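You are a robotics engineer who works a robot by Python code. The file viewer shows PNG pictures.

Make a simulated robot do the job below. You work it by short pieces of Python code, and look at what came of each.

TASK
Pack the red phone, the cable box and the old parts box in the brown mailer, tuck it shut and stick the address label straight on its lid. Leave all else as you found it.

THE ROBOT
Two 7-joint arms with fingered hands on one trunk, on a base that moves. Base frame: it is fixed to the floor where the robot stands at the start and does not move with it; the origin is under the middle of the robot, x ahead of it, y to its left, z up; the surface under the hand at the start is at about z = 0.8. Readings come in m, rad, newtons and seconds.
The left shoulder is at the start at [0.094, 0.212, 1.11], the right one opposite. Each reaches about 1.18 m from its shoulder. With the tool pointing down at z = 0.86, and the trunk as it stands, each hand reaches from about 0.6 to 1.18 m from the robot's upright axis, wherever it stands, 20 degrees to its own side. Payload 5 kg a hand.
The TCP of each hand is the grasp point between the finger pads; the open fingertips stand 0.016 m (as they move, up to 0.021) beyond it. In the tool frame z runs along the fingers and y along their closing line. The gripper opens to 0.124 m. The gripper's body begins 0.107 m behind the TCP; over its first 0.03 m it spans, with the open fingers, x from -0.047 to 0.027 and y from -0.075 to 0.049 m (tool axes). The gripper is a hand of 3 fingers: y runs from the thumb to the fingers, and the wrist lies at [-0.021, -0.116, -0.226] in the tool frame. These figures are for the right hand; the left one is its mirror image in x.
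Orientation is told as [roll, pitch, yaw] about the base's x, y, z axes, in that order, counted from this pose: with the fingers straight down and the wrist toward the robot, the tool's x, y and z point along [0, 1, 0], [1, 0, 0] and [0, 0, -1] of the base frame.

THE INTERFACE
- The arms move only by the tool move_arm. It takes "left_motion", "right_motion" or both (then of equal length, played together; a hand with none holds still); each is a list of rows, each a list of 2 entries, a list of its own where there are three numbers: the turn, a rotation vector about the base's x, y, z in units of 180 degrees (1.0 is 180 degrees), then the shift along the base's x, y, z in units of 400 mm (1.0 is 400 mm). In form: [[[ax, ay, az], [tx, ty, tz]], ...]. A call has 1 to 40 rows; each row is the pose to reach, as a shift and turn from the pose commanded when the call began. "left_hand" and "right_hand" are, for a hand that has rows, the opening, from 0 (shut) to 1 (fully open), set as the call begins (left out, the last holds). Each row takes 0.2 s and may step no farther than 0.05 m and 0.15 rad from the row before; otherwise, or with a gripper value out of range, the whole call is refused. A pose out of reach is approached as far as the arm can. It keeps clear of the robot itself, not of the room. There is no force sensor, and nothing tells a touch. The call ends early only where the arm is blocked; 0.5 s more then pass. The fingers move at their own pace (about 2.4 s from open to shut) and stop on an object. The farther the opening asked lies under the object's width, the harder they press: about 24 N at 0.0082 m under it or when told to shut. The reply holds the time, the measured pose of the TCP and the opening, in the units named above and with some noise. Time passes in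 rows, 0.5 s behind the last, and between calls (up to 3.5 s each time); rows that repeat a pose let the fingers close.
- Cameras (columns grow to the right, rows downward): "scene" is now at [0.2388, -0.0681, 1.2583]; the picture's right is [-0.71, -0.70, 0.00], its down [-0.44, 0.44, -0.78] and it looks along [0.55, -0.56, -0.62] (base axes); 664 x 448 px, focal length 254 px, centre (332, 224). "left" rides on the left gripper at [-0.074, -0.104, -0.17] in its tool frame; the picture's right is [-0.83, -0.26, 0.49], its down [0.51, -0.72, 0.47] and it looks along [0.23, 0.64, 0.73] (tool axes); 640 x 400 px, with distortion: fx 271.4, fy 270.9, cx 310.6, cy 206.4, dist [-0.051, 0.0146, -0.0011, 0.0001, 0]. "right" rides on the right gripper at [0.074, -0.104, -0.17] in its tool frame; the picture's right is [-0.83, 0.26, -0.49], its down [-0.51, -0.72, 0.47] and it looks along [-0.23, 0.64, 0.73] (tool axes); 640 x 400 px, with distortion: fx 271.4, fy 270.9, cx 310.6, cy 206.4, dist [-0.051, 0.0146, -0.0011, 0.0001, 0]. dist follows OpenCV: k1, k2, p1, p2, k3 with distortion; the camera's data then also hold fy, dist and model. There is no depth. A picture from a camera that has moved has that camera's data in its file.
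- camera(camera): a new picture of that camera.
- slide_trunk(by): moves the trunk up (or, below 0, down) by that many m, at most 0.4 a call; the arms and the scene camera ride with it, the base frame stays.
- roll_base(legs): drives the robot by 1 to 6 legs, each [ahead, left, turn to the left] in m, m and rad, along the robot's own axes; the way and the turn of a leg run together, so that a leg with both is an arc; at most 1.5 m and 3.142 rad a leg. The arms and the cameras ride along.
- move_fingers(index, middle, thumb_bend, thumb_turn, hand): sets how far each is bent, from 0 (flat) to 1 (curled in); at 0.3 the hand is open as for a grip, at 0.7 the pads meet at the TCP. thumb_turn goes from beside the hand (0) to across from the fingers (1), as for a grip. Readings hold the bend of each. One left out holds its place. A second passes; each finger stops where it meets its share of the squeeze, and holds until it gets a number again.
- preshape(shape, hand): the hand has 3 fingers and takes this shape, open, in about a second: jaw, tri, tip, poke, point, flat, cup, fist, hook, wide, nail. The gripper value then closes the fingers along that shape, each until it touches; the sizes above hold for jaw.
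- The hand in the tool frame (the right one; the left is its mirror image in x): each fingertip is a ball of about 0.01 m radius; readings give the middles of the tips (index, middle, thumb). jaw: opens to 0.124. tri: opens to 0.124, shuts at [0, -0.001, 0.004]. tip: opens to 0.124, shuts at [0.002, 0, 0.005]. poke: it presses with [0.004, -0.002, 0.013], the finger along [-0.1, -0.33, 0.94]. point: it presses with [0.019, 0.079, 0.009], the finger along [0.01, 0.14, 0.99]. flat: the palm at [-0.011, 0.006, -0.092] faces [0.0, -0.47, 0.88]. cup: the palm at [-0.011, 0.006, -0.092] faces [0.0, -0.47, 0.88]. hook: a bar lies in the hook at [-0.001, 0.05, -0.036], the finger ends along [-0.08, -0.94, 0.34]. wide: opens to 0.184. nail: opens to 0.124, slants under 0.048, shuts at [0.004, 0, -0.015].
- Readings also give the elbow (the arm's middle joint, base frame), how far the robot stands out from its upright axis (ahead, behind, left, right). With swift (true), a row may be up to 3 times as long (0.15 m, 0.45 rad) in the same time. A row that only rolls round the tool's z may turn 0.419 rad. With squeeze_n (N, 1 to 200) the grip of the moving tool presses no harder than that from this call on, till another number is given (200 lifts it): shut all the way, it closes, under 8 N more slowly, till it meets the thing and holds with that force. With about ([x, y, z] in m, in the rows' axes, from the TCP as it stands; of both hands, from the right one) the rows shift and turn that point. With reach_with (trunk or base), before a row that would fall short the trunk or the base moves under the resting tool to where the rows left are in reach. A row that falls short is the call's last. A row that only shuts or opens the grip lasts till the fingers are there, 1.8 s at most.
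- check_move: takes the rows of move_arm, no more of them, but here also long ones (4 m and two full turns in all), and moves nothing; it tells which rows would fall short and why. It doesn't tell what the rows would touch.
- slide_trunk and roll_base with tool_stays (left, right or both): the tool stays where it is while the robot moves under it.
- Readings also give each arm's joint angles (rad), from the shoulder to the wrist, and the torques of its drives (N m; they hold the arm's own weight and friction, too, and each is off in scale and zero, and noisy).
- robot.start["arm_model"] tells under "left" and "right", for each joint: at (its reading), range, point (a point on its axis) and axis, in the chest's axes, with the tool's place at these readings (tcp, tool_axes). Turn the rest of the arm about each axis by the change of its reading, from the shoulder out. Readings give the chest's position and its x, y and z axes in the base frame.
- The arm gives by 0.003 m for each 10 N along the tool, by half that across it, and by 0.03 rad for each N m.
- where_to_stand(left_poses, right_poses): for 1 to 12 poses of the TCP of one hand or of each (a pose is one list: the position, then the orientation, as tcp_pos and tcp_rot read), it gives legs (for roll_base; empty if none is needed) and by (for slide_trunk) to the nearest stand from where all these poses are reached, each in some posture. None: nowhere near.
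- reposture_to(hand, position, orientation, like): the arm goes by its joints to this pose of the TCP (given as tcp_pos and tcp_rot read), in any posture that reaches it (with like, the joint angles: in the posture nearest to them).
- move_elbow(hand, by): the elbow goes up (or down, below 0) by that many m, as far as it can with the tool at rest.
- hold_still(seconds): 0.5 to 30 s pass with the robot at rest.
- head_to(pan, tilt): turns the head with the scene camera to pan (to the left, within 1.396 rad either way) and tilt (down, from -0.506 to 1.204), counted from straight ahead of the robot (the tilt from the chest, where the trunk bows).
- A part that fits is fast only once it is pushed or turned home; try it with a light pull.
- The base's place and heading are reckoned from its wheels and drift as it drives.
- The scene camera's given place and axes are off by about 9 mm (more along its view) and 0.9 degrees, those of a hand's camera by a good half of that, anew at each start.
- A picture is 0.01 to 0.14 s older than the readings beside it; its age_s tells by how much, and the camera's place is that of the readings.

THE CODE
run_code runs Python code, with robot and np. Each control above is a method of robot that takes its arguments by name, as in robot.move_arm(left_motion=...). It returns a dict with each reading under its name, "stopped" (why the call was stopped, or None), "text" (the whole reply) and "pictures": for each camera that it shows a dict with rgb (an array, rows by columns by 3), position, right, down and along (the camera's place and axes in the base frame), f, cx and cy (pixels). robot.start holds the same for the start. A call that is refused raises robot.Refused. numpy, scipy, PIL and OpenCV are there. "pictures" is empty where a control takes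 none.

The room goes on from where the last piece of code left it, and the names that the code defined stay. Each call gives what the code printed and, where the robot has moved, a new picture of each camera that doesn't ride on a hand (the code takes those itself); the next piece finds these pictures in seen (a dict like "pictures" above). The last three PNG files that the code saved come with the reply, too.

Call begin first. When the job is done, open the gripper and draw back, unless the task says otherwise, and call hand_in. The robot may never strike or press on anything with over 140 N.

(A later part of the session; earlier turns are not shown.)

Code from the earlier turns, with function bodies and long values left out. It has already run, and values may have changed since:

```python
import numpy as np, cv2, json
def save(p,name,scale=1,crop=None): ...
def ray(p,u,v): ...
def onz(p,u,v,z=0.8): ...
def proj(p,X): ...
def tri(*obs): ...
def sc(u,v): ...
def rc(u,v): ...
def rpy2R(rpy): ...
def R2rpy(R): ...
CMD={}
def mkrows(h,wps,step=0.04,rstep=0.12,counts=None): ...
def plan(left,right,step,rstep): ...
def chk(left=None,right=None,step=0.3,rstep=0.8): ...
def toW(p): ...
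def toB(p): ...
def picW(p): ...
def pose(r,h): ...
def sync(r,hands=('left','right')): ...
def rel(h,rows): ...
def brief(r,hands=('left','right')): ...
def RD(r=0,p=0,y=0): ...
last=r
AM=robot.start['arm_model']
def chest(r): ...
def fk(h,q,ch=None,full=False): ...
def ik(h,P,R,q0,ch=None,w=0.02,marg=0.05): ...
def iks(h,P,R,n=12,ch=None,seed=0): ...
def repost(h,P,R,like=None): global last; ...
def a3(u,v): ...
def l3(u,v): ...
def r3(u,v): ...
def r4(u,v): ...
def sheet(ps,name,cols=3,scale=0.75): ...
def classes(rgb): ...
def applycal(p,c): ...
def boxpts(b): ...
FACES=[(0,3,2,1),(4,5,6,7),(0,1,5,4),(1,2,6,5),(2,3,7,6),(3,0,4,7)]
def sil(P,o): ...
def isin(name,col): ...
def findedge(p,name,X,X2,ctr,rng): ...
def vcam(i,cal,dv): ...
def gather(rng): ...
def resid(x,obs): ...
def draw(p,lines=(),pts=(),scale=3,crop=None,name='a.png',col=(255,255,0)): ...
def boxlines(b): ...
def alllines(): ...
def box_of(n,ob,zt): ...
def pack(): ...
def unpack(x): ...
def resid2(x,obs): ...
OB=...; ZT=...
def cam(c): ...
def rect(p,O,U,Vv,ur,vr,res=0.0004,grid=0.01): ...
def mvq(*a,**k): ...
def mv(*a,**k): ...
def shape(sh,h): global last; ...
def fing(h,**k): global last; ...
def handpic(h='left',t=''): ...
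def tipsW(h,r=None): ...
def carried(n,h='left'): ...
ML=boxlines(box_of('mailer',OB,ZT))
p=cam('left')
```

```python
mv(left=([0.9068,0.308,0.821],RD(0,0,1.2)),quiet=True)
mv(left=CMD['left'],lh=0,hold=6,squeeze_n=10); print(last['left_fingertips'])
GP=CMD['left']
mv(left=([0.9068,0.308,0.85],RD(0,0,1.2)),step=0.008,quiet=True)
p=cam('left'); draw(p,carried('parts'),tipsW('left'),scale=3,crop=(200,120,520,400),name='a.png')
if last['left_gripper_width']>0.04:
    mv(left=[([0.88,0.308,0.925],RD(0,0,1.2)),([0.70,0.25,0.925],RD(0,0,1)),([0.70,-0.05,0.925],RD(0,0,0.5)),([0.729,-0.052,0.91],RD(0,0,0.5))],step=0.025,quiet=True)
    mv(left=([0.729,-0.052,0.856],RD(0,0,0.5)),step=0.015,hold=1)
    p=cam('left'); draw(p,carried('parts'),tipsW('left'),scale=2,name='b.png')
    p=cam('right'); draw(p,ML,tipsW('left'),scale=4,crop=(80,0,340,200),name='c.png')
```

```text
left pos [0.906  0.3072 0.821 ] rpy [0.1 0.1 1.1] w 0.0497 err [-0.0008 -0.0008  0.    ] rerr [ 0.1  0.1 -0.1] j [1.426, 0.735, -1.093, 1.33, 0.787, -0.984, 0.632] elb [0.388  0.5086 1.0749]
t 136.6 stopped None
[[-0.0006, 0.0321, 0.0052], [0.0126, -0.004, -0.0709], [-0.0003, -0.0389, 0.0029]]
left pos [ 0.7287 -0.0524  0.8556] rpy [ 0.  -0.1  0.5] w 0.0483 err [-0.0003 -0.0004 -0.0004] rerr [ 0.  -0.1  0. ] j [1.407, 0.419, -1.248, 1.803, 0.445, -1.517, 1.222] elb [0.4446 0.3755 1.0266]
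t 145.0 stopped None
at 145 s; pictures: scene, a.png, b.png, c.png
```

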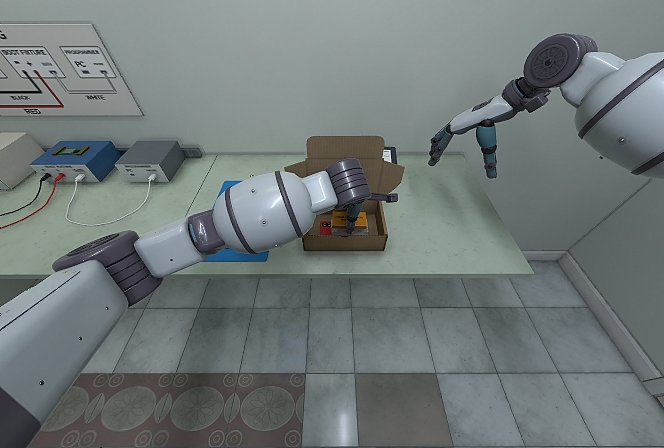

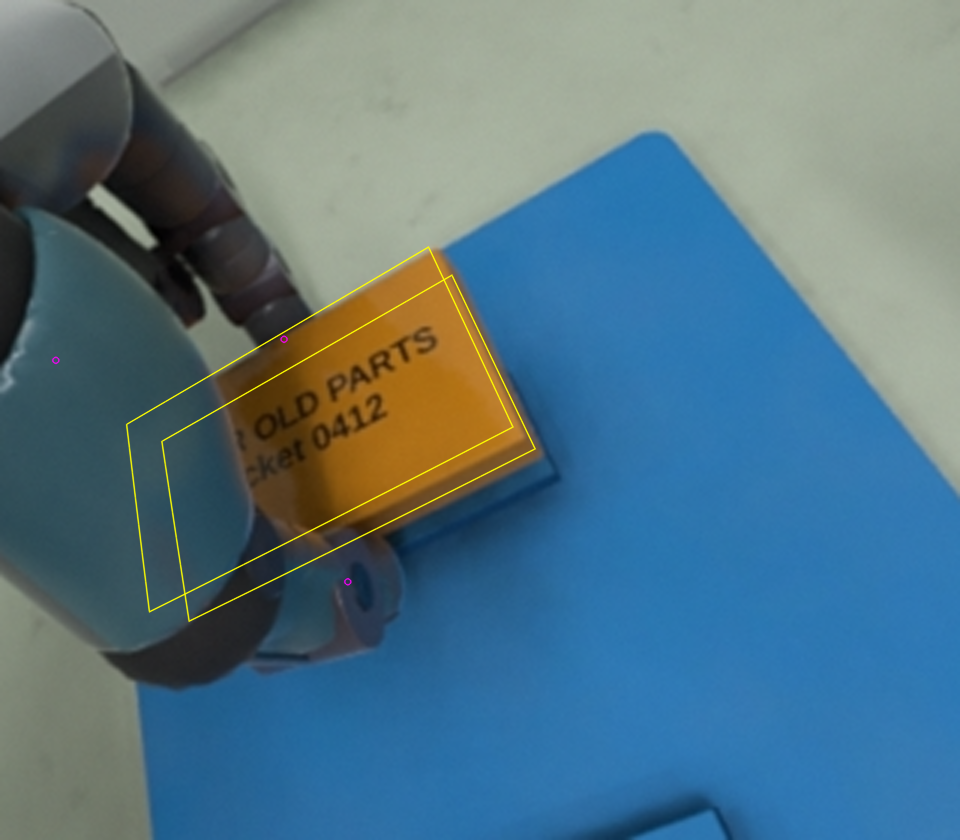

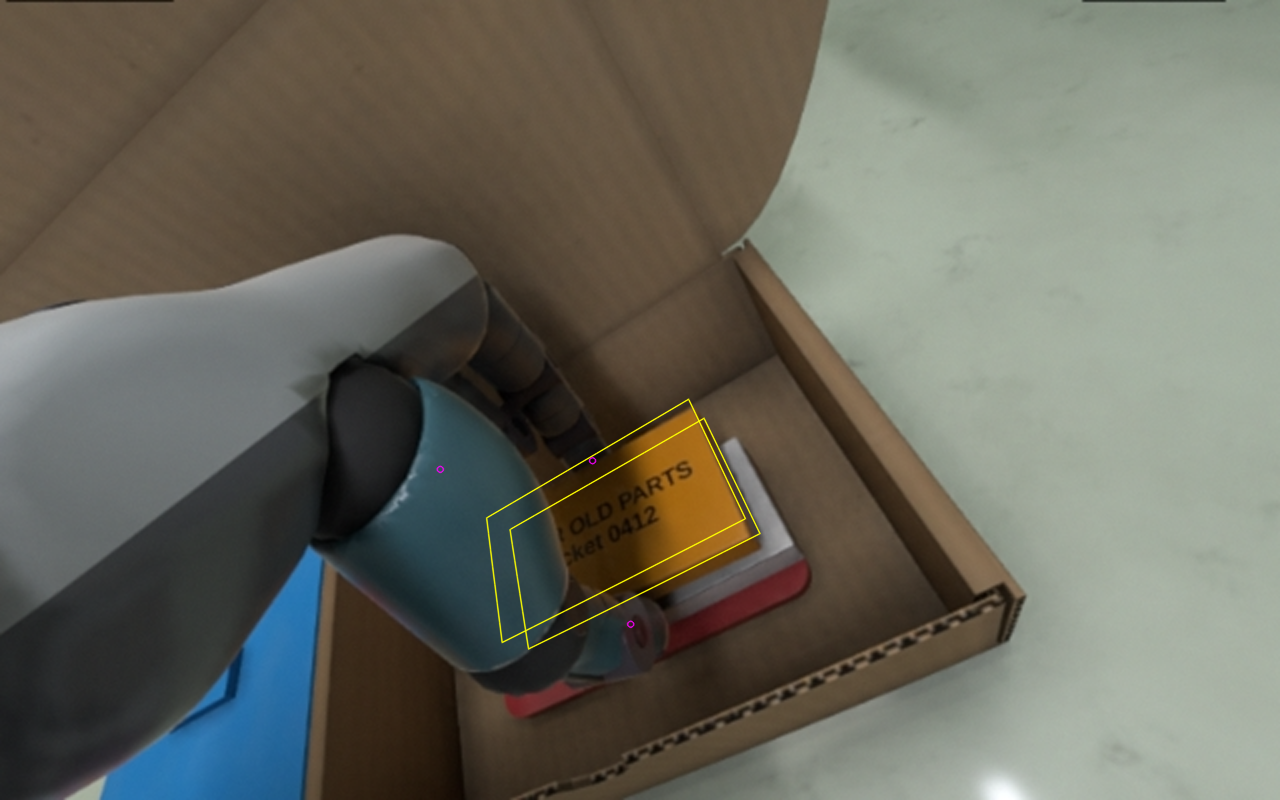

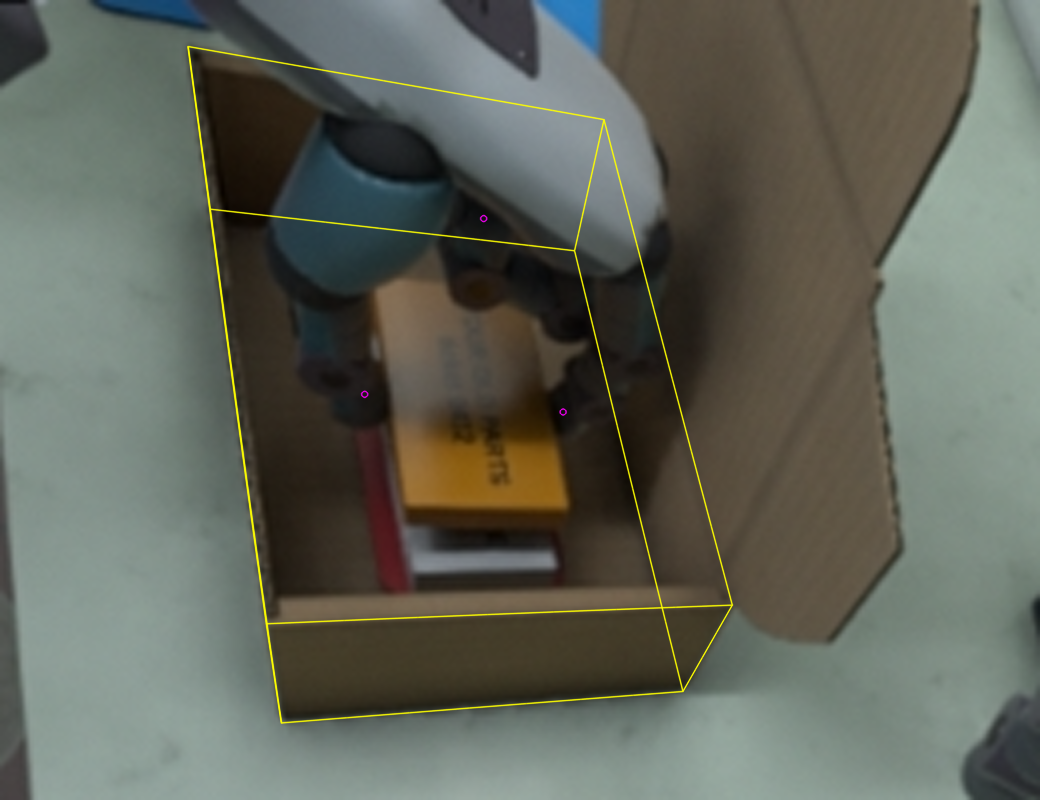

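```python
mv(left=([0.7295,-0.053,0.8435],RD(0,0,0.5)),step=0.004,hold=1)
mv(left=CMD['left'],lh=0.55,hold=8)
mv(left=([0.729,-0.053,0.87],RD(0,0,0.5)),step=0.01,quiet=True)
mv(left=[([0.727,-0.052,0.91],RD(0,0,0.5)),([0.69,0.0,0.94],RD(0,0,0.5)),([0.68,0.26,1.0],RD(0,5,-30))],hold=1)
p=cam('right'); draw(p,ML,[],scale=4,crop=(80,0,340,200),name='b.png'); pR=p
p=cam('left'); draw(p,ML,[],scale=2,name='a.png'); pL=p
```

```text
left pos [ 0.7293 -0.0535  0.842 ] rpy [-0.1 -0.1  0.5] w 0.0491 err [-0.0002 -0.0005 -0.0015] rerr [-0.1 -0.1  0. ] j [1.393, 0.414, -1.253, 1.787, 0.429, -1.501, 1.223] elb [0.4402 0.3721 1.0178]
t 146.1 stopped None
left pos [ 0.7292 -0.0533  0.8422] rpy [-0.1 -0.1  0.5] w 0.068 err [-0.0003 -0.0003 -0.0013] rerr [-0.1 -0.1  0. ] j [1.393, 0.414, -1.253, 1.789, 0.429, -1.501, 1.223] elb [0.4391 0.3707 1.0191]
t 149.1 stopped None
left pos [0.6786 0.2588 1.0004] rpy [ -0.1   4.8 -29.9] w 0.068 err [-0.0014 -0.0012  0.0004] rerr [-0.1 -0.1  0.2] j [1.466, 1.091, -0.983, 2.007, 1.229, -1.225, 0.312] elb [0.285  0.6199 1.1583]
t 153.2 stopped None
at 153 s; pictures: scene, b.png, a.png
```

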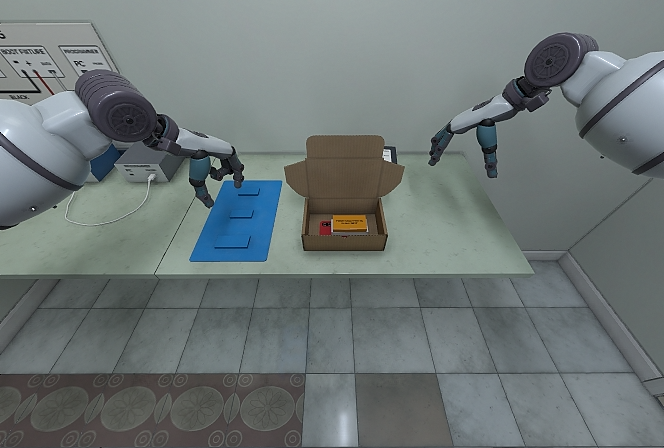

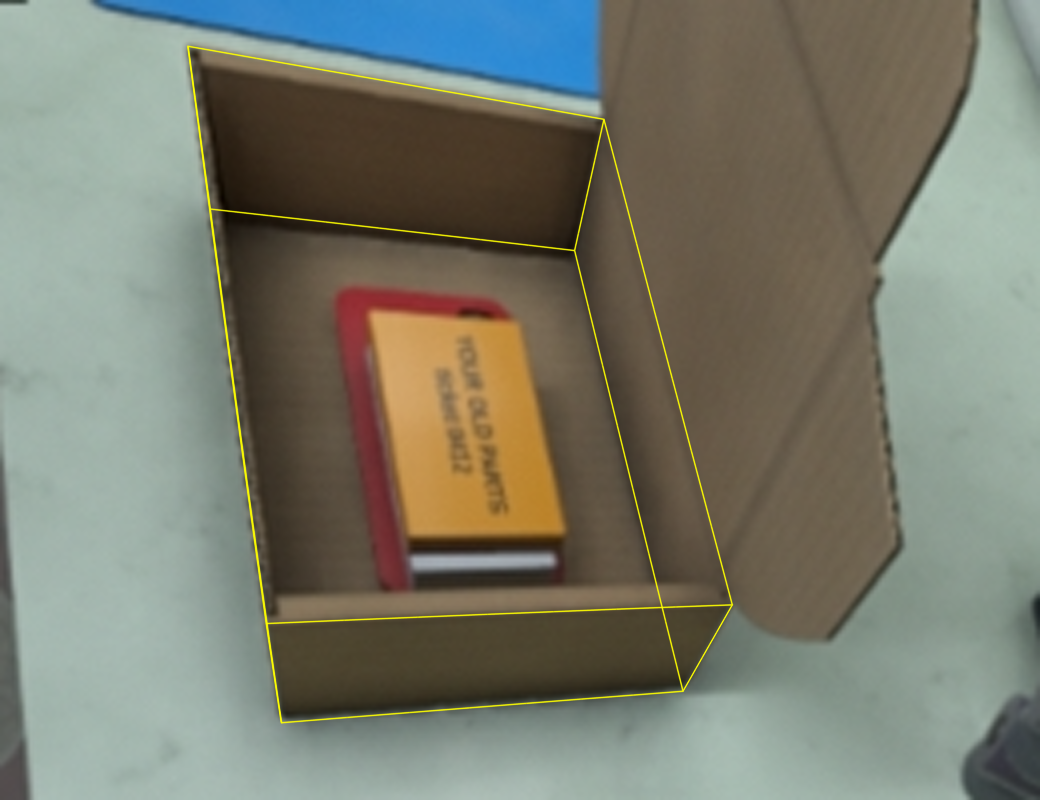

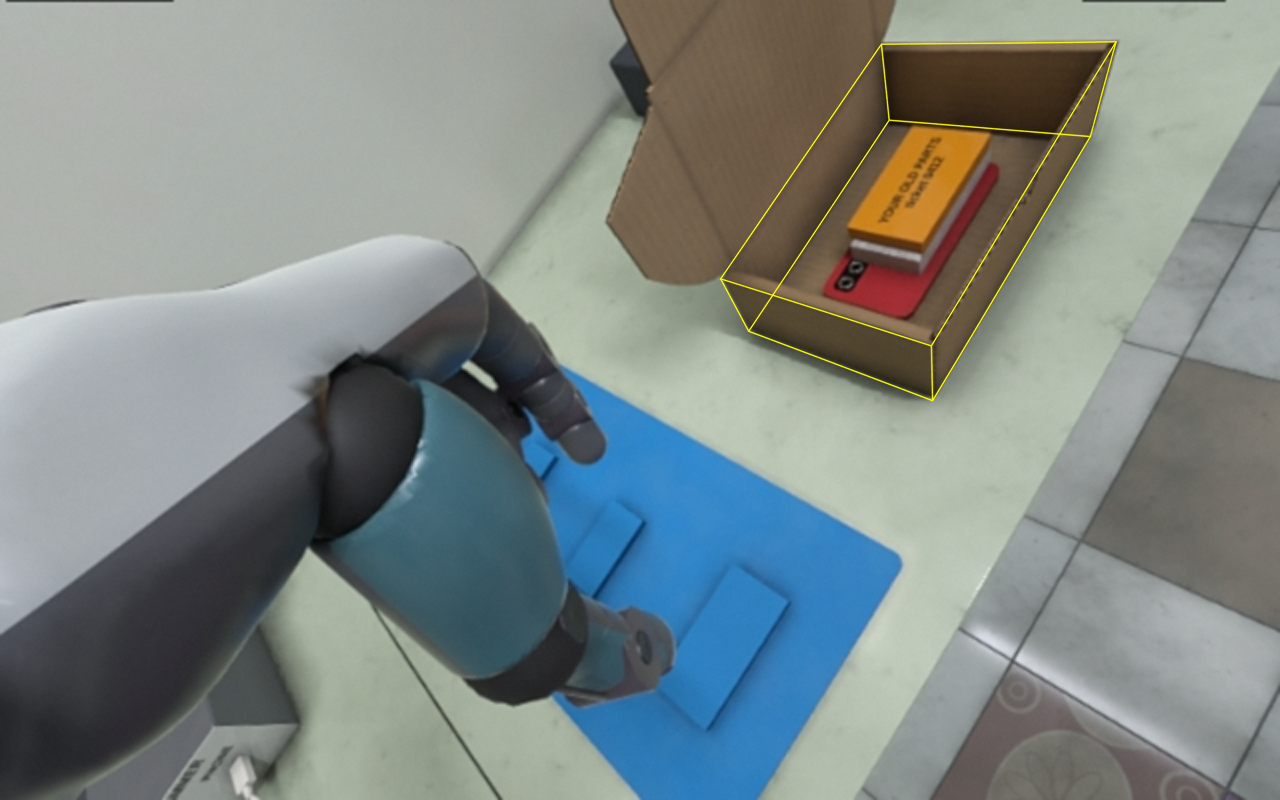

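```python
from scipy.optimize import minimize
ST=dict(x=0.7241,y=-0.0362,yaw=0.54,phi=90.,bL=0.,bR=0.,g=0.)
HX,HZ,LL,LW,TL,TW=0.0735,0.0715,0.1445,0.105,0.066,0.100
DUST=np.array([(0,0.006),(0.015,0.009),(0.03,0.02),(0.045,0.04),(0.062,0.067),(0.062,0.118),(0,0.139)])
TUCK=np.array([(-TW,0),(-TW,TL-0.018),(-TW+0.005,TL-0.005),(-TW+0.018,TL),(TW-0.018,TL),(TW-0.005,TL-0.005),(TW,TL-0.018),(TW,0)])
def frames(s):
    a=np.radians(s['yaw']); ex=np.array([np.cos(a),np.sin(a),0]); ey=np.array([-np.sin(a),np.cos(a),0]); ez=np.array([0,0,1.])
    C=np.array([s['x'],s['y'],0.8]); H=C+HX*ex+HZ*ez; f=np.radians(s['phi'])
    es=-np.cos(f)*ex+np.sin(f)*ez; en=np.sin(f)*ex+np.cos(f)*ez  # along lid, outer normal
    return C,ex,ey,ez,H,es,en
def lidpt(s,a,y,n=0):
    C,ex,ey,ez,H,es,en=frames(s); return H+a*es+y*ey+n*en
def dustpt(s,side,a,d,n=0,b=None):
    C,ex,ey,ez,H,es,en=frames(s); b=np.radians(s['bL' if side>0 else 'bR'] if b is None else b)
    u=side*np.cos(b)*ey-np.sin(b)*en; m=np.cos(b)*en+side*np.sin(b)*ey
    return H+a*es+side*LW*ey+d*u+n*m
def tuckpt(s,t,y,n=0,g=None):
    C,ex,ey,ez,H,es,en=frames(s); g=np.radians(s['g'] if g is None else g)
    u=np.cos(g)*es-np.sin(g)*en; m=np.cos(g)*en+np.sin(g)*es
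    return H+LL*es+y*ey+t*u+n*m
def panels(s):
    P={}
    P['lid']=np.array([lidpt(s,a,y) for a,y in((0,-LW),(LL,-LW),(LL,LW),(0,LW))])
    for sd,n in((1,'L'),(-1,'R')):
        o=dustpt(s,sd,0,0); P[n]=o+DUST[:,:1]*(dustpt(s,sd,0,1)-o)+DUST[:,1:]*(dustpt(s,sd,1,0)-o)
    o=tuckpt(s,0,0); P['T']=o+TUCK[:,:1]*(tuckpt(s,0,1)-o)+TUCK[:,1:]*(tuckpt(s,1,0)-o)
    return P
def body(s): return [s['x'],s['y'],np.radians(s['yaw']),0.150,0.235,0.8005,0.872]
def mlines(s,b=True): return [np.r_[p,p[:1]] for p in panels(s).values()]+(boxlines(body(s)) if b else [])
def segs(p):
    a=cv2.GaussianBlur(p['rgb'],(0,0),0.6).astype(float); R,G,B=a[...,0],a[...,1],a[...,2]; v=a.max(-1)
    brown=(R>G+3)&(G>B+3)&(R>B*1.25)
    bg=((G>R+1)&(G>=B-1)&(v>95)&(G<R*1.25))|((B>R*2.2)&(B>140))
    return brown,bg
def rmask(p,s,ss=3):
    H,W=p['rgb'].shape[:2]; m=np.zeros((H*ss,W*ss),np.uint8)
    polys=list(panels(s).values()); B=boxpts(body(s)); polys+=[B[list(f)] for f in FACES]
    for P in polys:
        Q=np.concatenate([np.linspace(P[i],P[(i+1)%len(P)],4,endpoint=False) for i in range(len(P))])
        if ((Q-p['position'])@p['along']).min()<0.02: continue
        uv=np.clip(proj(p,Q),-1500,2500)
        cv2.fillPoly(m,[((uv*ss-0.5)*16).astype(np.int32)],255,cv2.LINE_8,4)
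    return cv2.resize(m,(W,H),interpolation=cv2.INTER_AREA)/255.
def fit(ps,s,keys,steps=None,it=5):
    sg=[segs(p) for p in ps]; roi=[cv2.dilate((rmask(p,s)>0).astype(np.uint8),np.ones((81,81),np.uint8))>0 for p in ps]
    def cost(s):
        c=0
        for p,(br,bg),ro in zip(ps,sg,roi):
            m=rmask(p,s); c+=(m[bg].sum()+(1-m[br&ro]).sum())*(4 if 'dist' not in p else 1)
        return c
    s=dict(s); st={k:(0.004 if k in('x','y') else 1.5 if k=='yaw' else 4 if k=='phi' else 10) for k in keys}; c=cost(s)
    for i in range(it):
        for rep in range(3):
            ch=False
            for k in keys:
                for sg_ in(1,-1):
                    while True:
                        t=dict(s); t[k]+=sg_*st[k]; ct=cost(t)
                        if ct<c-0.5: s,c=t,ct; ch=True
                        else: break
            if not ch: break
        for k in st: st[k]/=2
    print({k:round(float(v),4) for k,v in s.items()},round(c)); return s
def look(s=None,keys=None,cams=('scene','left','right'),over=True):
    global PS
    PS={c:cam(c) for c in cams}; s=s or ST
    if keys: s=fit(list(PS.values()),s,keys)
    show(s,over); return s
def show(s,over=True):
    L=mlines(s) if over else []; T=list(tipsW('left'))+list(tipsW('right')) if over else []
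    for c,n in zip(PS,'abc'):
        p=PS[c]
        if c=='scene':
            u=proj(p,[s['x']+0.02,s['y'],0.93])[0].astype(int); cr=(max(u[0]-100,0),max(u[1]-80,0),u[0]+100,u[1]+80); draw(p,L,T,scale=5,crop=cr,name=n+'.png')
        else: draw(p,L,T,scale=1.75,name=n+'.png')
import time; t=time.time()
s=look(ST,['x','y','yaw','phi','bL','bR','g']); print(time.time()-t)
```

```text
{'x': 0.7246, 'y': -0.0367, 'yaw': 0.54, 'phi': 90.25, 'bL': 0.0, 'bR': 0.0, 'g': 0.625} 500
8.993366718292236
at 153 s; pictures: a.png, b.png, c.png
```

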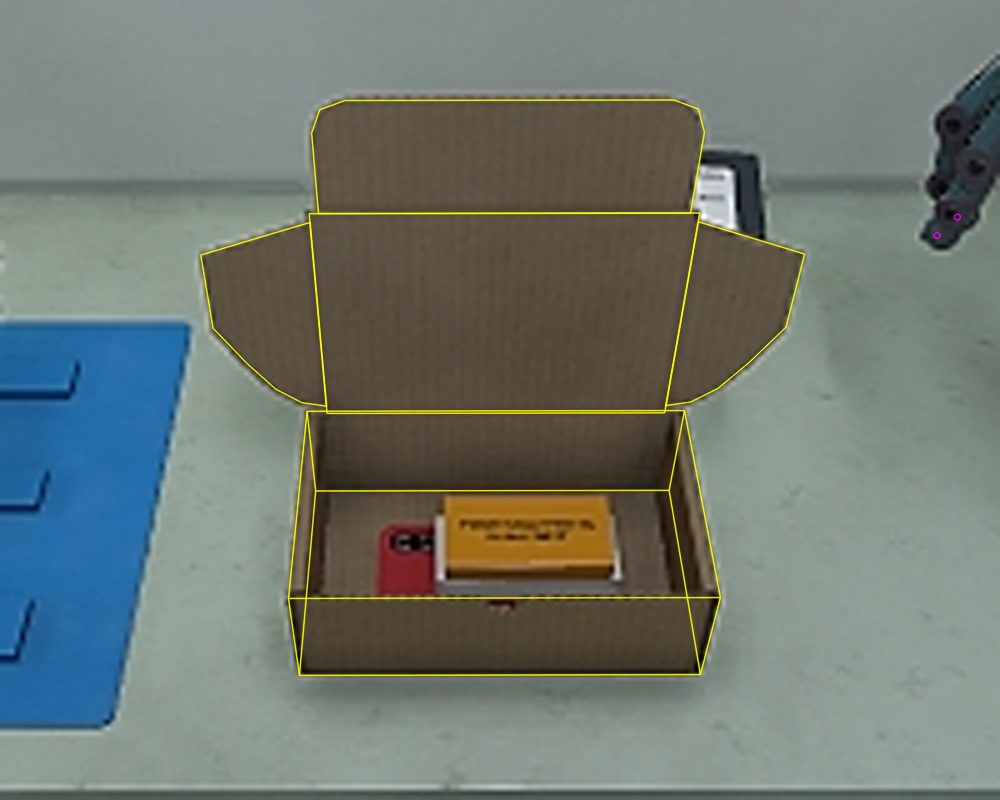

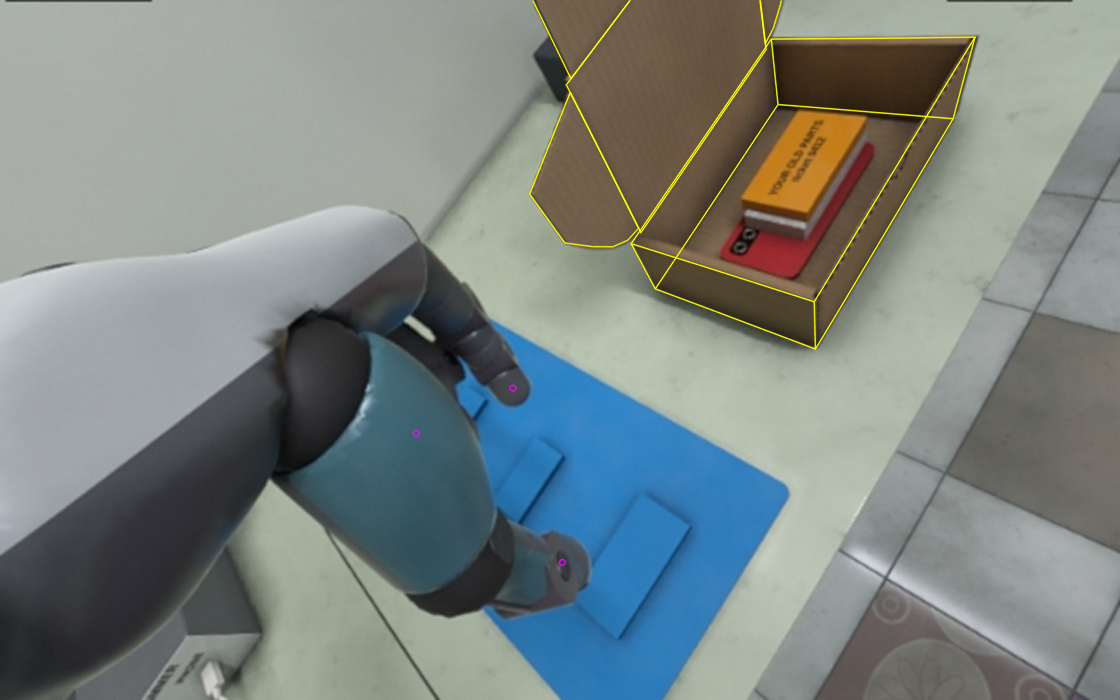

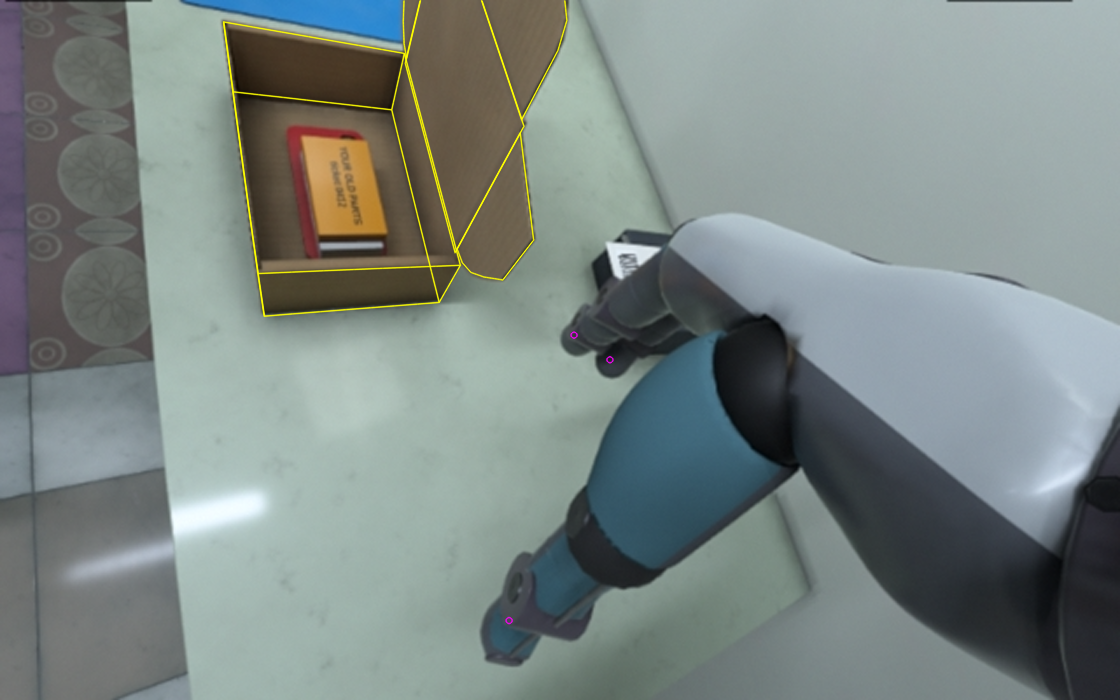

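```python
def capsules(kind,h):
    palm=[((x,0.035,-0.098),(x,-0.055,-0.16),0.02,'palm') for x in(-0.018,0.012)]+[((-0.01,-0.06,-0.17),(-0.015,-0.08,-0.19),0.032,'wrist'),((-0.021,-0.116,-0.226),(-0.021,-0.117,-0.227),0.056,'wrist'),((0.074,-0.104,-0.17),(0.08,-0.112,-0.18),0.024,'cam'),((0.074,-0.104,-0.17),(0.0,-0.07,-0.17),0.01,'cam')]
    def chain(pts,rs,n): return [(pts[i],pts[i+1],rs[i],n+str(i)) for i in range(len(pts)-1)]
    midc=chain([(-0.013,0.04,-0.095),(-0.014,0.037,-0.036),(-0.014,0.002,-0.04),(-0.014,-0.008,-0.066)],[0.012,0.011,0.01],'mid')
    if kind=='point':
        C=chain([(0.019,0.038,-0.092),(0.019,0.065,-0.042),(0.019,0.075,-0.014),(0.019,0.079,0)],[0.012,0.0105,0.0095],'idx')+midc+chain([(0.005,-0.037,-0.118),(0.015,-0.015,-0.055),(0.024,0.012,-0.03),(0.024,0.040,-0.033)],[0.019,0.013,0.011],'th')
    else: C=HANDS[kind]
    m=np.array([1 if h=='right' else -1,1,1])
    return [(np.array(a)*m,np.array(b)*m,r,n) for a,b,r,n in C+palm]
HANDS={}
def spheres(kind,h,P,R):
    S=[];N=[]
    for a,b,r,n in capsules(kind,h):
        for t in np.linspace(0,1,max(2,int(np.linalg.norm(b-a)/0.006))): S.append(np.r_[P+R@(a+(b-a)*t),r]); N.append(n)
    return np.array(S),N
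def dpoly(X,P):
    n=np.cross(P[1]-P[0],P[-1]-P[0]); n/=np.linalg.norm(n); hh=(X-P[0])@n; Y=X-hh[:,None]*n
    ins=np.ones(len(X),bool); de=np.full(len(X),9.)
    for i in range(len(P)):
        a,b=P[i],P[(i+1)%len(P)]; ins&=np.cross(b-a,Y-a)@n>=-1e-12
        t=np.clip((X-a)@(b-a)/((b-a)@(b-a)),0,1); de=np.minimum(de,np.linalg.norm(X-a-t[:,None]*(b-a),axis=1))
    return np.where(ins,abs(hh),de)
def clear(kind,h,P,R,s,skip=()):
    S,N=spheres(kind,h,np.array(P),R); out={}
    Q=panels(s); B=boxpts(body(s)); Q.update(wR=B[[0,1,5,4]],wB=B[[1,2,6,5]],wL=B[[2,3,7,6]],wF=B[[3,0,4,7]])
    k=np.array([n not in skip for n in N]); S=S[k]; N=[n for n,kk in zip(N,k) if kk]
    for n,p in Q.items():
        d=dpoly(S[:,:3],p)-S[:,3]-0.0015; i=d.argmin()
        if d[i]<0.025: out[n]=(round(d[i]*1000),N[i])
    z=S[:,2]-S[:,3]-0.8
    if z.min()<0.03: out['table']=(round(z.min()*1000),N[z.argmin()])
    return out
def hh(k1,l,k2,r_):
    A,NA=spheres(k1,'left',np.array(l[0]),l[1]); B,NB=spheres(k2,'right',np.array(r_[0]),r_[1])
    D=np.linalg.norm(A[:,None,:3]-B[None,:,:3],axis=2)-A[:,None,3]-B[None,:,3]; i,j=np.unravel_index(D.argmin(),D.shape); return round(D.min()*1000),NA[i],NB[j]
TIP={'right':np.array([0.019,0.079,0.0]),'left':np.array([-0.019,0.079,0.0])}
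def tp(h,X,R,off=None): return (np.array(X)-R@(TIP[h] if off is None else np.array(off)),R)
SD={'left':1,'right':-1}
def Rs(h,yaw,pitch=0,roll=0): return RD(-SD[h]*roll,pitch,-SD[h]*yaw)  # mirror-symmetric orientation
def trace(h,wps,q=None):
    q=np.array(last[h+'_joint angles']) if q is None else q; rg=np.array(AM[h]['range'])
    for P,R in wps:
        q,e,er=ik(h,np.array(P),R,q,marg=0.02); print(h,q.round(2),'marg',np.min(np.minimum(q-rg[:,0],rg[:,1]-q)).round(2),round(e,4),round(er,3))
ST.update(x=0.7243,y=-0.0364)
W={'left':[],'right':[]}
for b in (0,30,60,90,120,150):
    s=dict(ST,bL=b,bR=b)
    for h in W: W[h].append(tp(h,dustpt(s,SD[h],0.085,0.05,0.011),Rs(h,75-b*0.2,-15)))
    print(b,clear('point','right',*W['right'][-1],s,('idx2',)),hh('point',W['left'][-1],'point',W['right'][-1]))
trace('left',W['left']); trace('right',W['right'])
```

```text
0 {'R': (-4, 'idx1')} (291, 'idx2', 'idx2')
30 {'R': (0, 'idx1')} (289, 'idx2', 'idx2')
60 {'R': (3, 'idx1')} (260, 'idx2', 'idx2')
90 {'R': (5, 'idx1')} (213, 'idx2', 'idx2')
120 {'R': (6, 'idx1')} (160, 'idx2', 'idx2')
150 {'R': (6, 'idx1')} (115, 'idx2', 'idx2')
left [ 1.31  0.72 -0.73  1.4   1.74 -1.22 -0.97] marg 0.78 0.0 0.0
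left [ 1.23  0.81 -0.71  1.58  1.67 -1.11 -0.8 ] marg 0.9 0.0 0.0
left [ 1.17  0.86 -0.71  1.74  1.56 -1.01 -0.6 ] marg 0.77 0.0 0.0
left [ 1.13  0.87 -0.72  1.86  1.39 -0.94 -0.37] marg 0.65 0.0 0.0
left [ 1.11  0.84 -0.72  1.94  1.19 -0.94 -0.14] marg 0.58 0.0 0.0
left [ 1.11  0.78 -0.73  1.96  1.01 -0.98  0.05] marg 0.55 0.0 0.0
right [ 1.37  0.83 -0.83  1.34  1.89 -1.21 -1.08] marg 0.8 0.0 0.0
right [ 1.29  0.93 -0.82  1.52  1.85 -1.07 -0.93] marg 0.94 0.0 0.0
right [ 1.24  1.01 -0.83  1.69  1.76 -0.93 -0.74] marg 0.82 0.0 0.0
right [ 1.21  1.04 -0.85  1.82  1.6  -0.83 -0.5 ] marg 0.69 0.0 0.0
right [ 1.2   1.02 -0.86  1.91  1.39 -0.79 -0.23] marg 0.6 0.0 0.0
right [ 1.19  0.97 -0.85  1.95  1.17 -0.81  0.01] marg 0.56 0.0 0.0
at 153 s; pictures: none, as the robot has not moved
```

```python
mv(left=([0.70,0.30,1.05],Rs('left',60,-10)),right=([0.70,-0.37,1.05],Rs('right',60,-10)),quiet=True)
shape('point','left'); shape('point','right'); print(last['left_fingertips'],last['right_fingertips'])
def both(f,**k): return mv(left=f('left'),right=f('right'),**k)
both(lambda h:[tp(h,dustpt(ST,SD[h],0.11,0.11,0.035),Rs(h,90,-15)),tp(h,dustpt(ST,SD[h],0.08,0.052,0.03),Rs(h,90,-15)),tp(h,dustpt(ST,SD[h],0.08,0.052,0.016),Rs(h,90,-15))],step=0.03,hold=1)
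s=look(ST)
```

```text
[[-0.0192, 0.0782, 0.0008], [0.0129, -0.0084, -0.0683], [-0.0228, 0.0381, -0.0333]] [[0.0192, 0.0789, -0.0006], [-0.0134, -0.0102, -0.0624], [0.0233, 0.0398, -0.0336]]
left pos [0.8296 0.1963 0.9309] rpy [ -0.2 -14.8 -89.8] w 0.1187 err [-0.0017 -0.0014 -0.0002] rerr [0.2 0.2 0.2] j [1.491, 0.642, -0.918, 1.124, 1.929, -1.388, -1.29] elb [0.4229 0.4712 1.0939]
right pos [ 0.8336 -0.2684  0.9308] rpy [  0.1 -15.   89.9] w 0.0 err [-0.0007  0.0004 -0.0003] rerr [ 0.   0.1 -0.1] j [1.518, 0.707, -0.946, 1.045, 2.0, -1.44, -1.388] elb [ 0.4155 -0.5005  1.1104]
t 161.5 stopped None
at 162 s; pictures: scene, a.png, b.png, c.png
```

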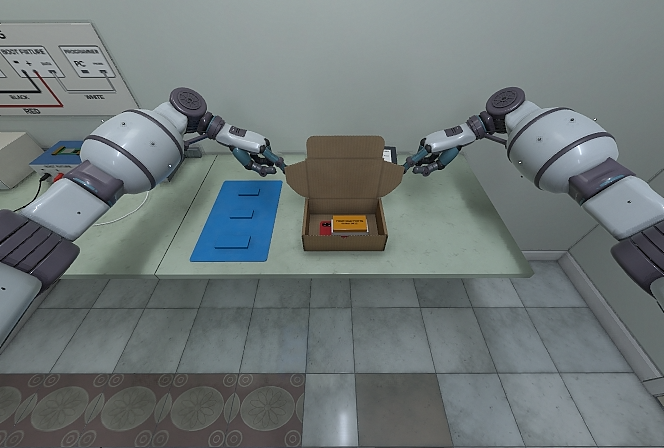

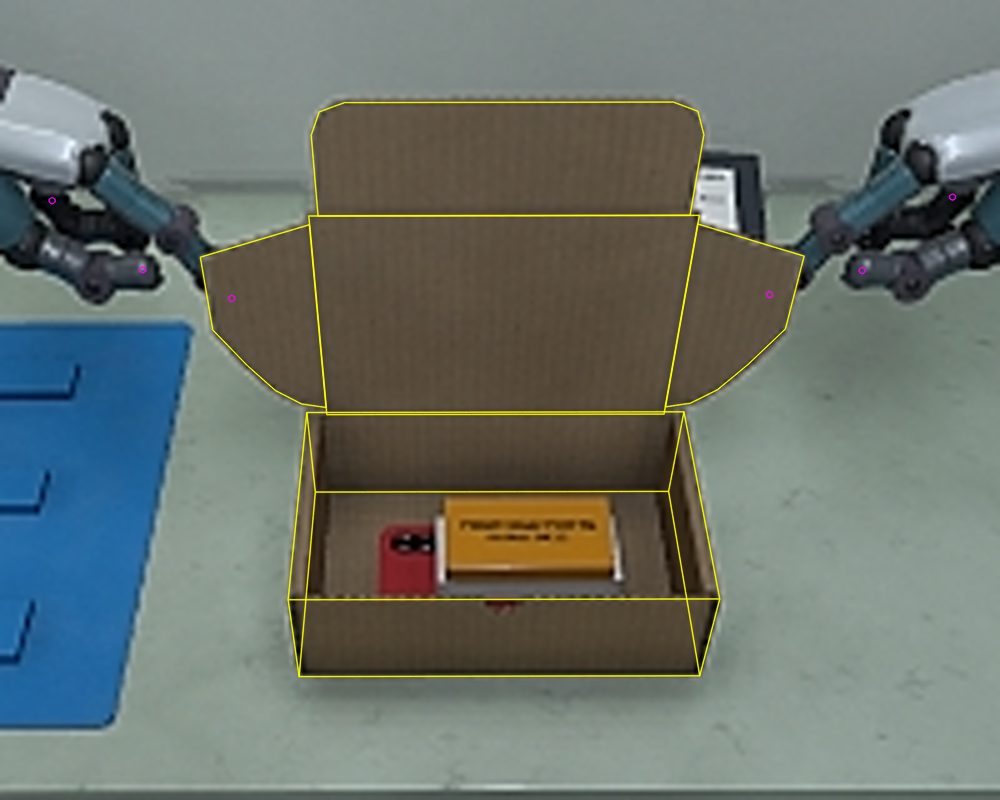

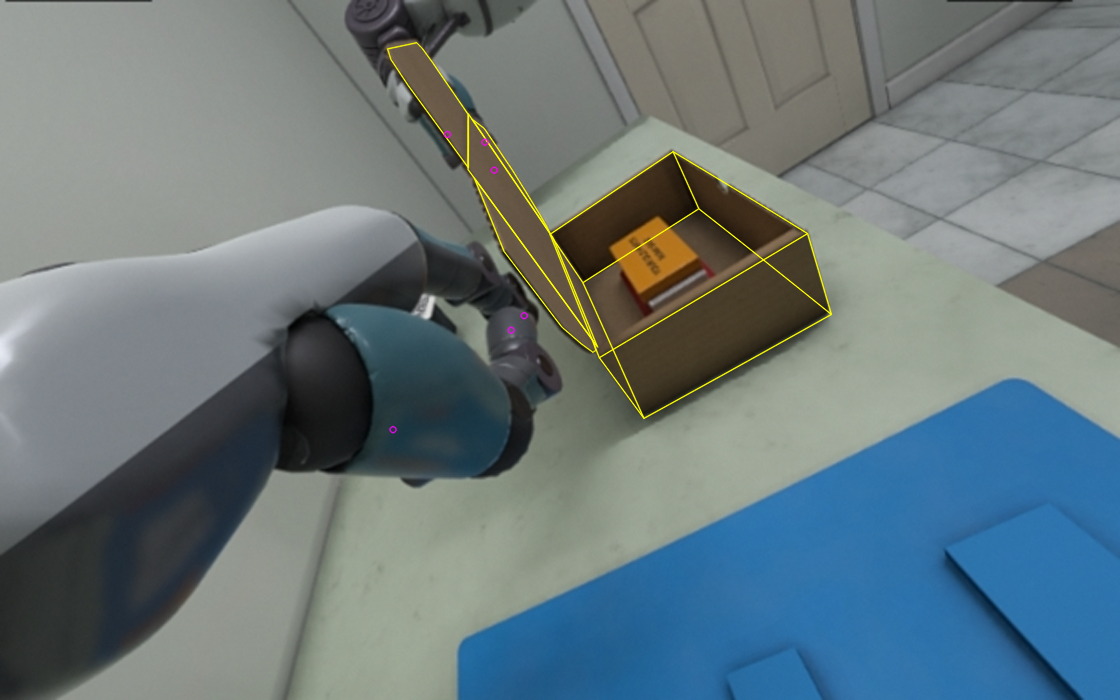

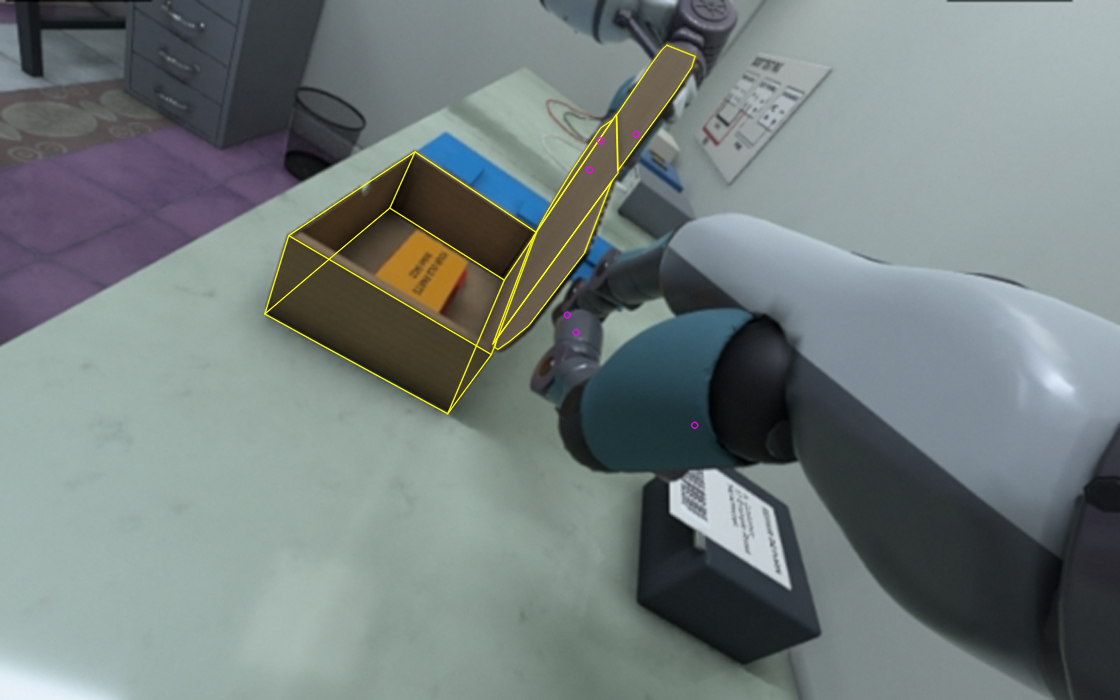

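```python
def arc(h,bs,s,a=0.08,d=0.052,n=0.011): return [tp(h,dustpt(s,SD[h],a,d,n,b=b),Rs(h,90-0.3*b,-15)) for b in bs]
both(lambda h:arc(h,(0,10,20,30),ST),step=0.005,hold=1)
s=look(dict(ST,phi=82,bL=15,bR=15),['phi','bL','bR'])
```

```text
left pos [0.7858 0.1971 0.9299] rpy [ -0.2 -14.9 -80.7] w 0.0001 err [-0.0009 -0.0009 -0.0012] rerr [0.1 0.2 0.3] j [1.389, 0.782, -0.901, 1.401, 1.892, -1.197, -1.073] elb [0.3703 0.5288 1.0802]
right pos [ 0.7896 -0.2699  0.9318] rpy [ -0.2 -15.   81. ] w 0.0 err [ 0.     -0.0002  0.0007] rerr [-0.1 -0.2 -0.1] j [1.412, 0.864, -0.93, 1.337, 1.995, -1.229, -1.19] elb [ 0.359  -0.5573  1.101 ]
t 164.8 stopped None
{'x': 0.7243, 'y': -0.0364, 'yaw': 0.54, 'phi': 79.5, 'bL': 11.25, 'bR': 11.25, 'g': 0.0} 6887
at 165 s; pictures: scene, a.png, b.png, c.png
```

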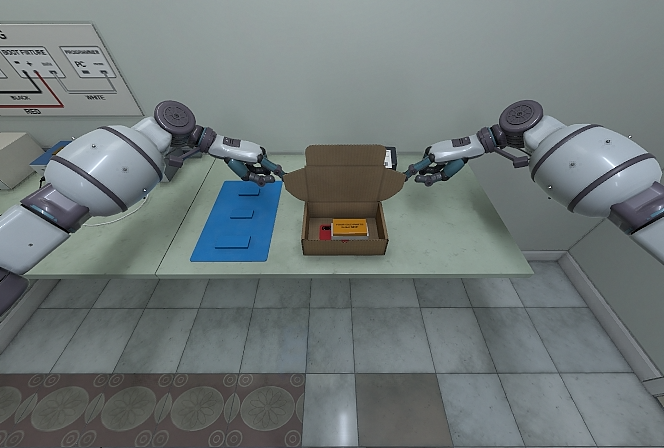

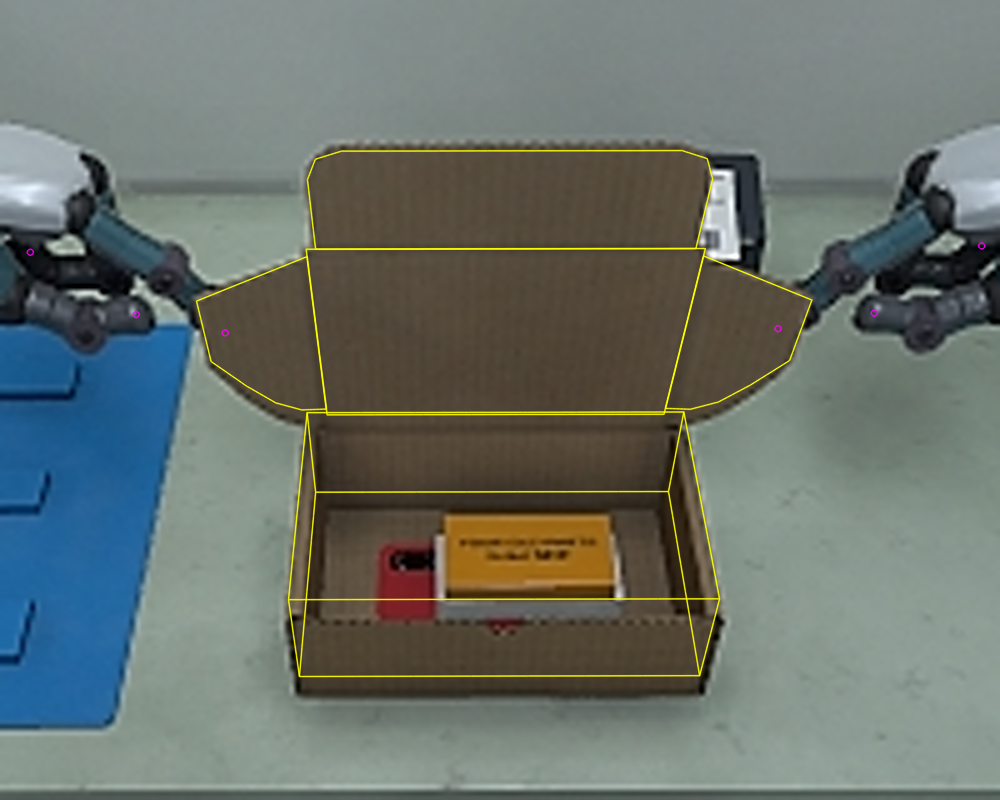

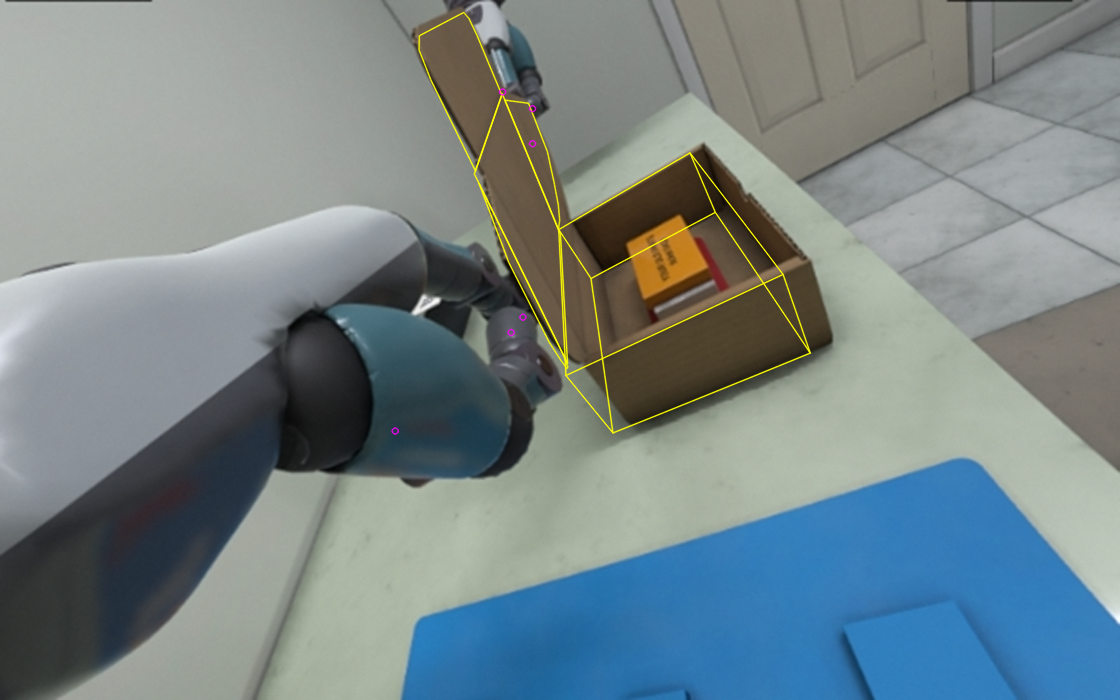

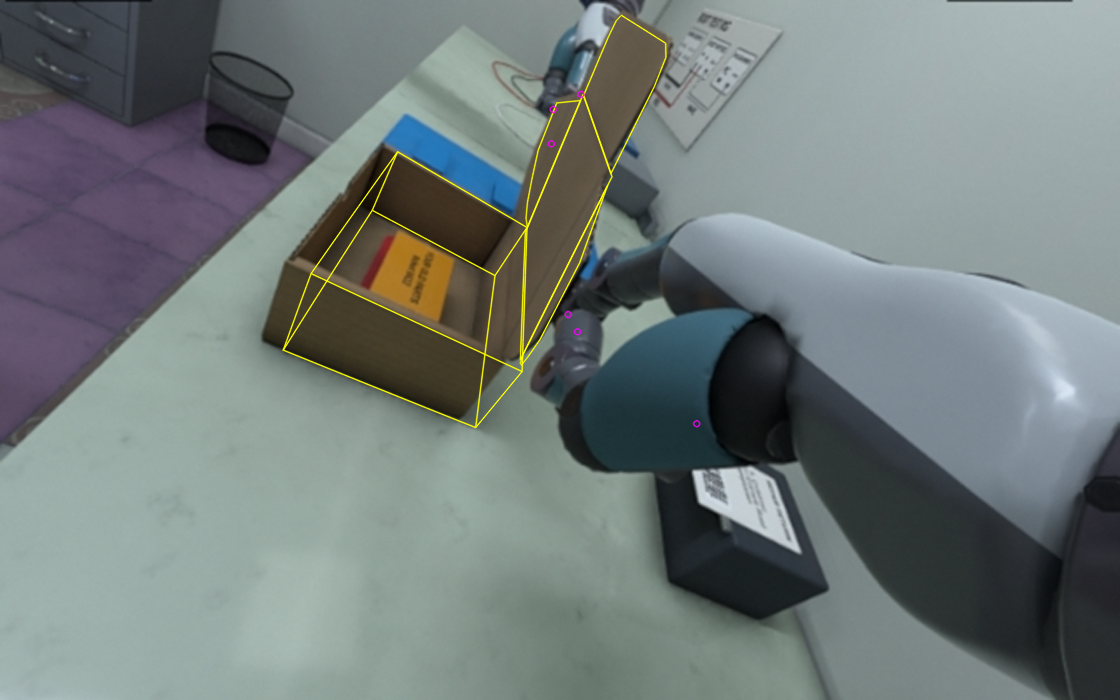

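```python
def segs(p):
    a=cv2.GaussianBlur(p['rgb'],(0,0),0.6).astype(float); R,G,B=a[...,0],a[...,1],a[...,2]; v=a.max(-1)
    brown=(R>G+3)&(G>B+3)&(R>B*1.27)
    bg=((G>R+1)&(G>=B-1)&(v>95)&(G<R*1.25))|((B>R*2.2)&(B>140))
    return brown,bg
ALL=['x','y','yaw','phi','bL','bR','g']
s1=fit(list(PS.values()),dict(s,x=0.711,phi=85,bL=8,bR=8),ALL)
both(lambda h:[tp(h,dustpt(ST,SD[h],0.08,0.052,0.016),Rs(h,85,-15))],step=0.006,hold=3)
ST=look(dict(s1,phi=88,bL=3,bR=3),ALL)
```

```text
{'x': 0.7085, 'y': -0.0362, 'yaw': 0.4463, 'phi': 84.5, 'bL': 4.25, 'bR': 3.0, 'g': 1.25} 539
left pos [0.8238 0.1993 0.9302] rpy [  0.1 -14.7 -84.8] w 0.0001 err [-0.0008  0.0002 -0.0009] rerr [ 0.3 -0.   0.2] j [1.454, 0.682, -0.899, 1.21, 1.902, -1.307, -1.199] elb [0.4074 0.4902 1.0833]
right pos [ 0.8275 -0.2708  0.9302] rpy [  0.1 -15.1  84.9] w 0.0 err [-0.0001 -0.0006 -0.0009] rerr [ 0.1  0.  -0.1] j [1.48, 0.754, -0.93, 1.133, 1.99, -1.351, -1.304] elb [ 0.397  -0.5176  1.1045]
t 167.5 stopped None
{'x': 0.7097, 'y': -0.0362, 'yaw': 0.8213, 'phi': 88.5, 'bL': 1.125, 'bR': 1.125, 'g': 0.0} 695
at 168 s; pictures: scene, a.png, b.png, c.png
```

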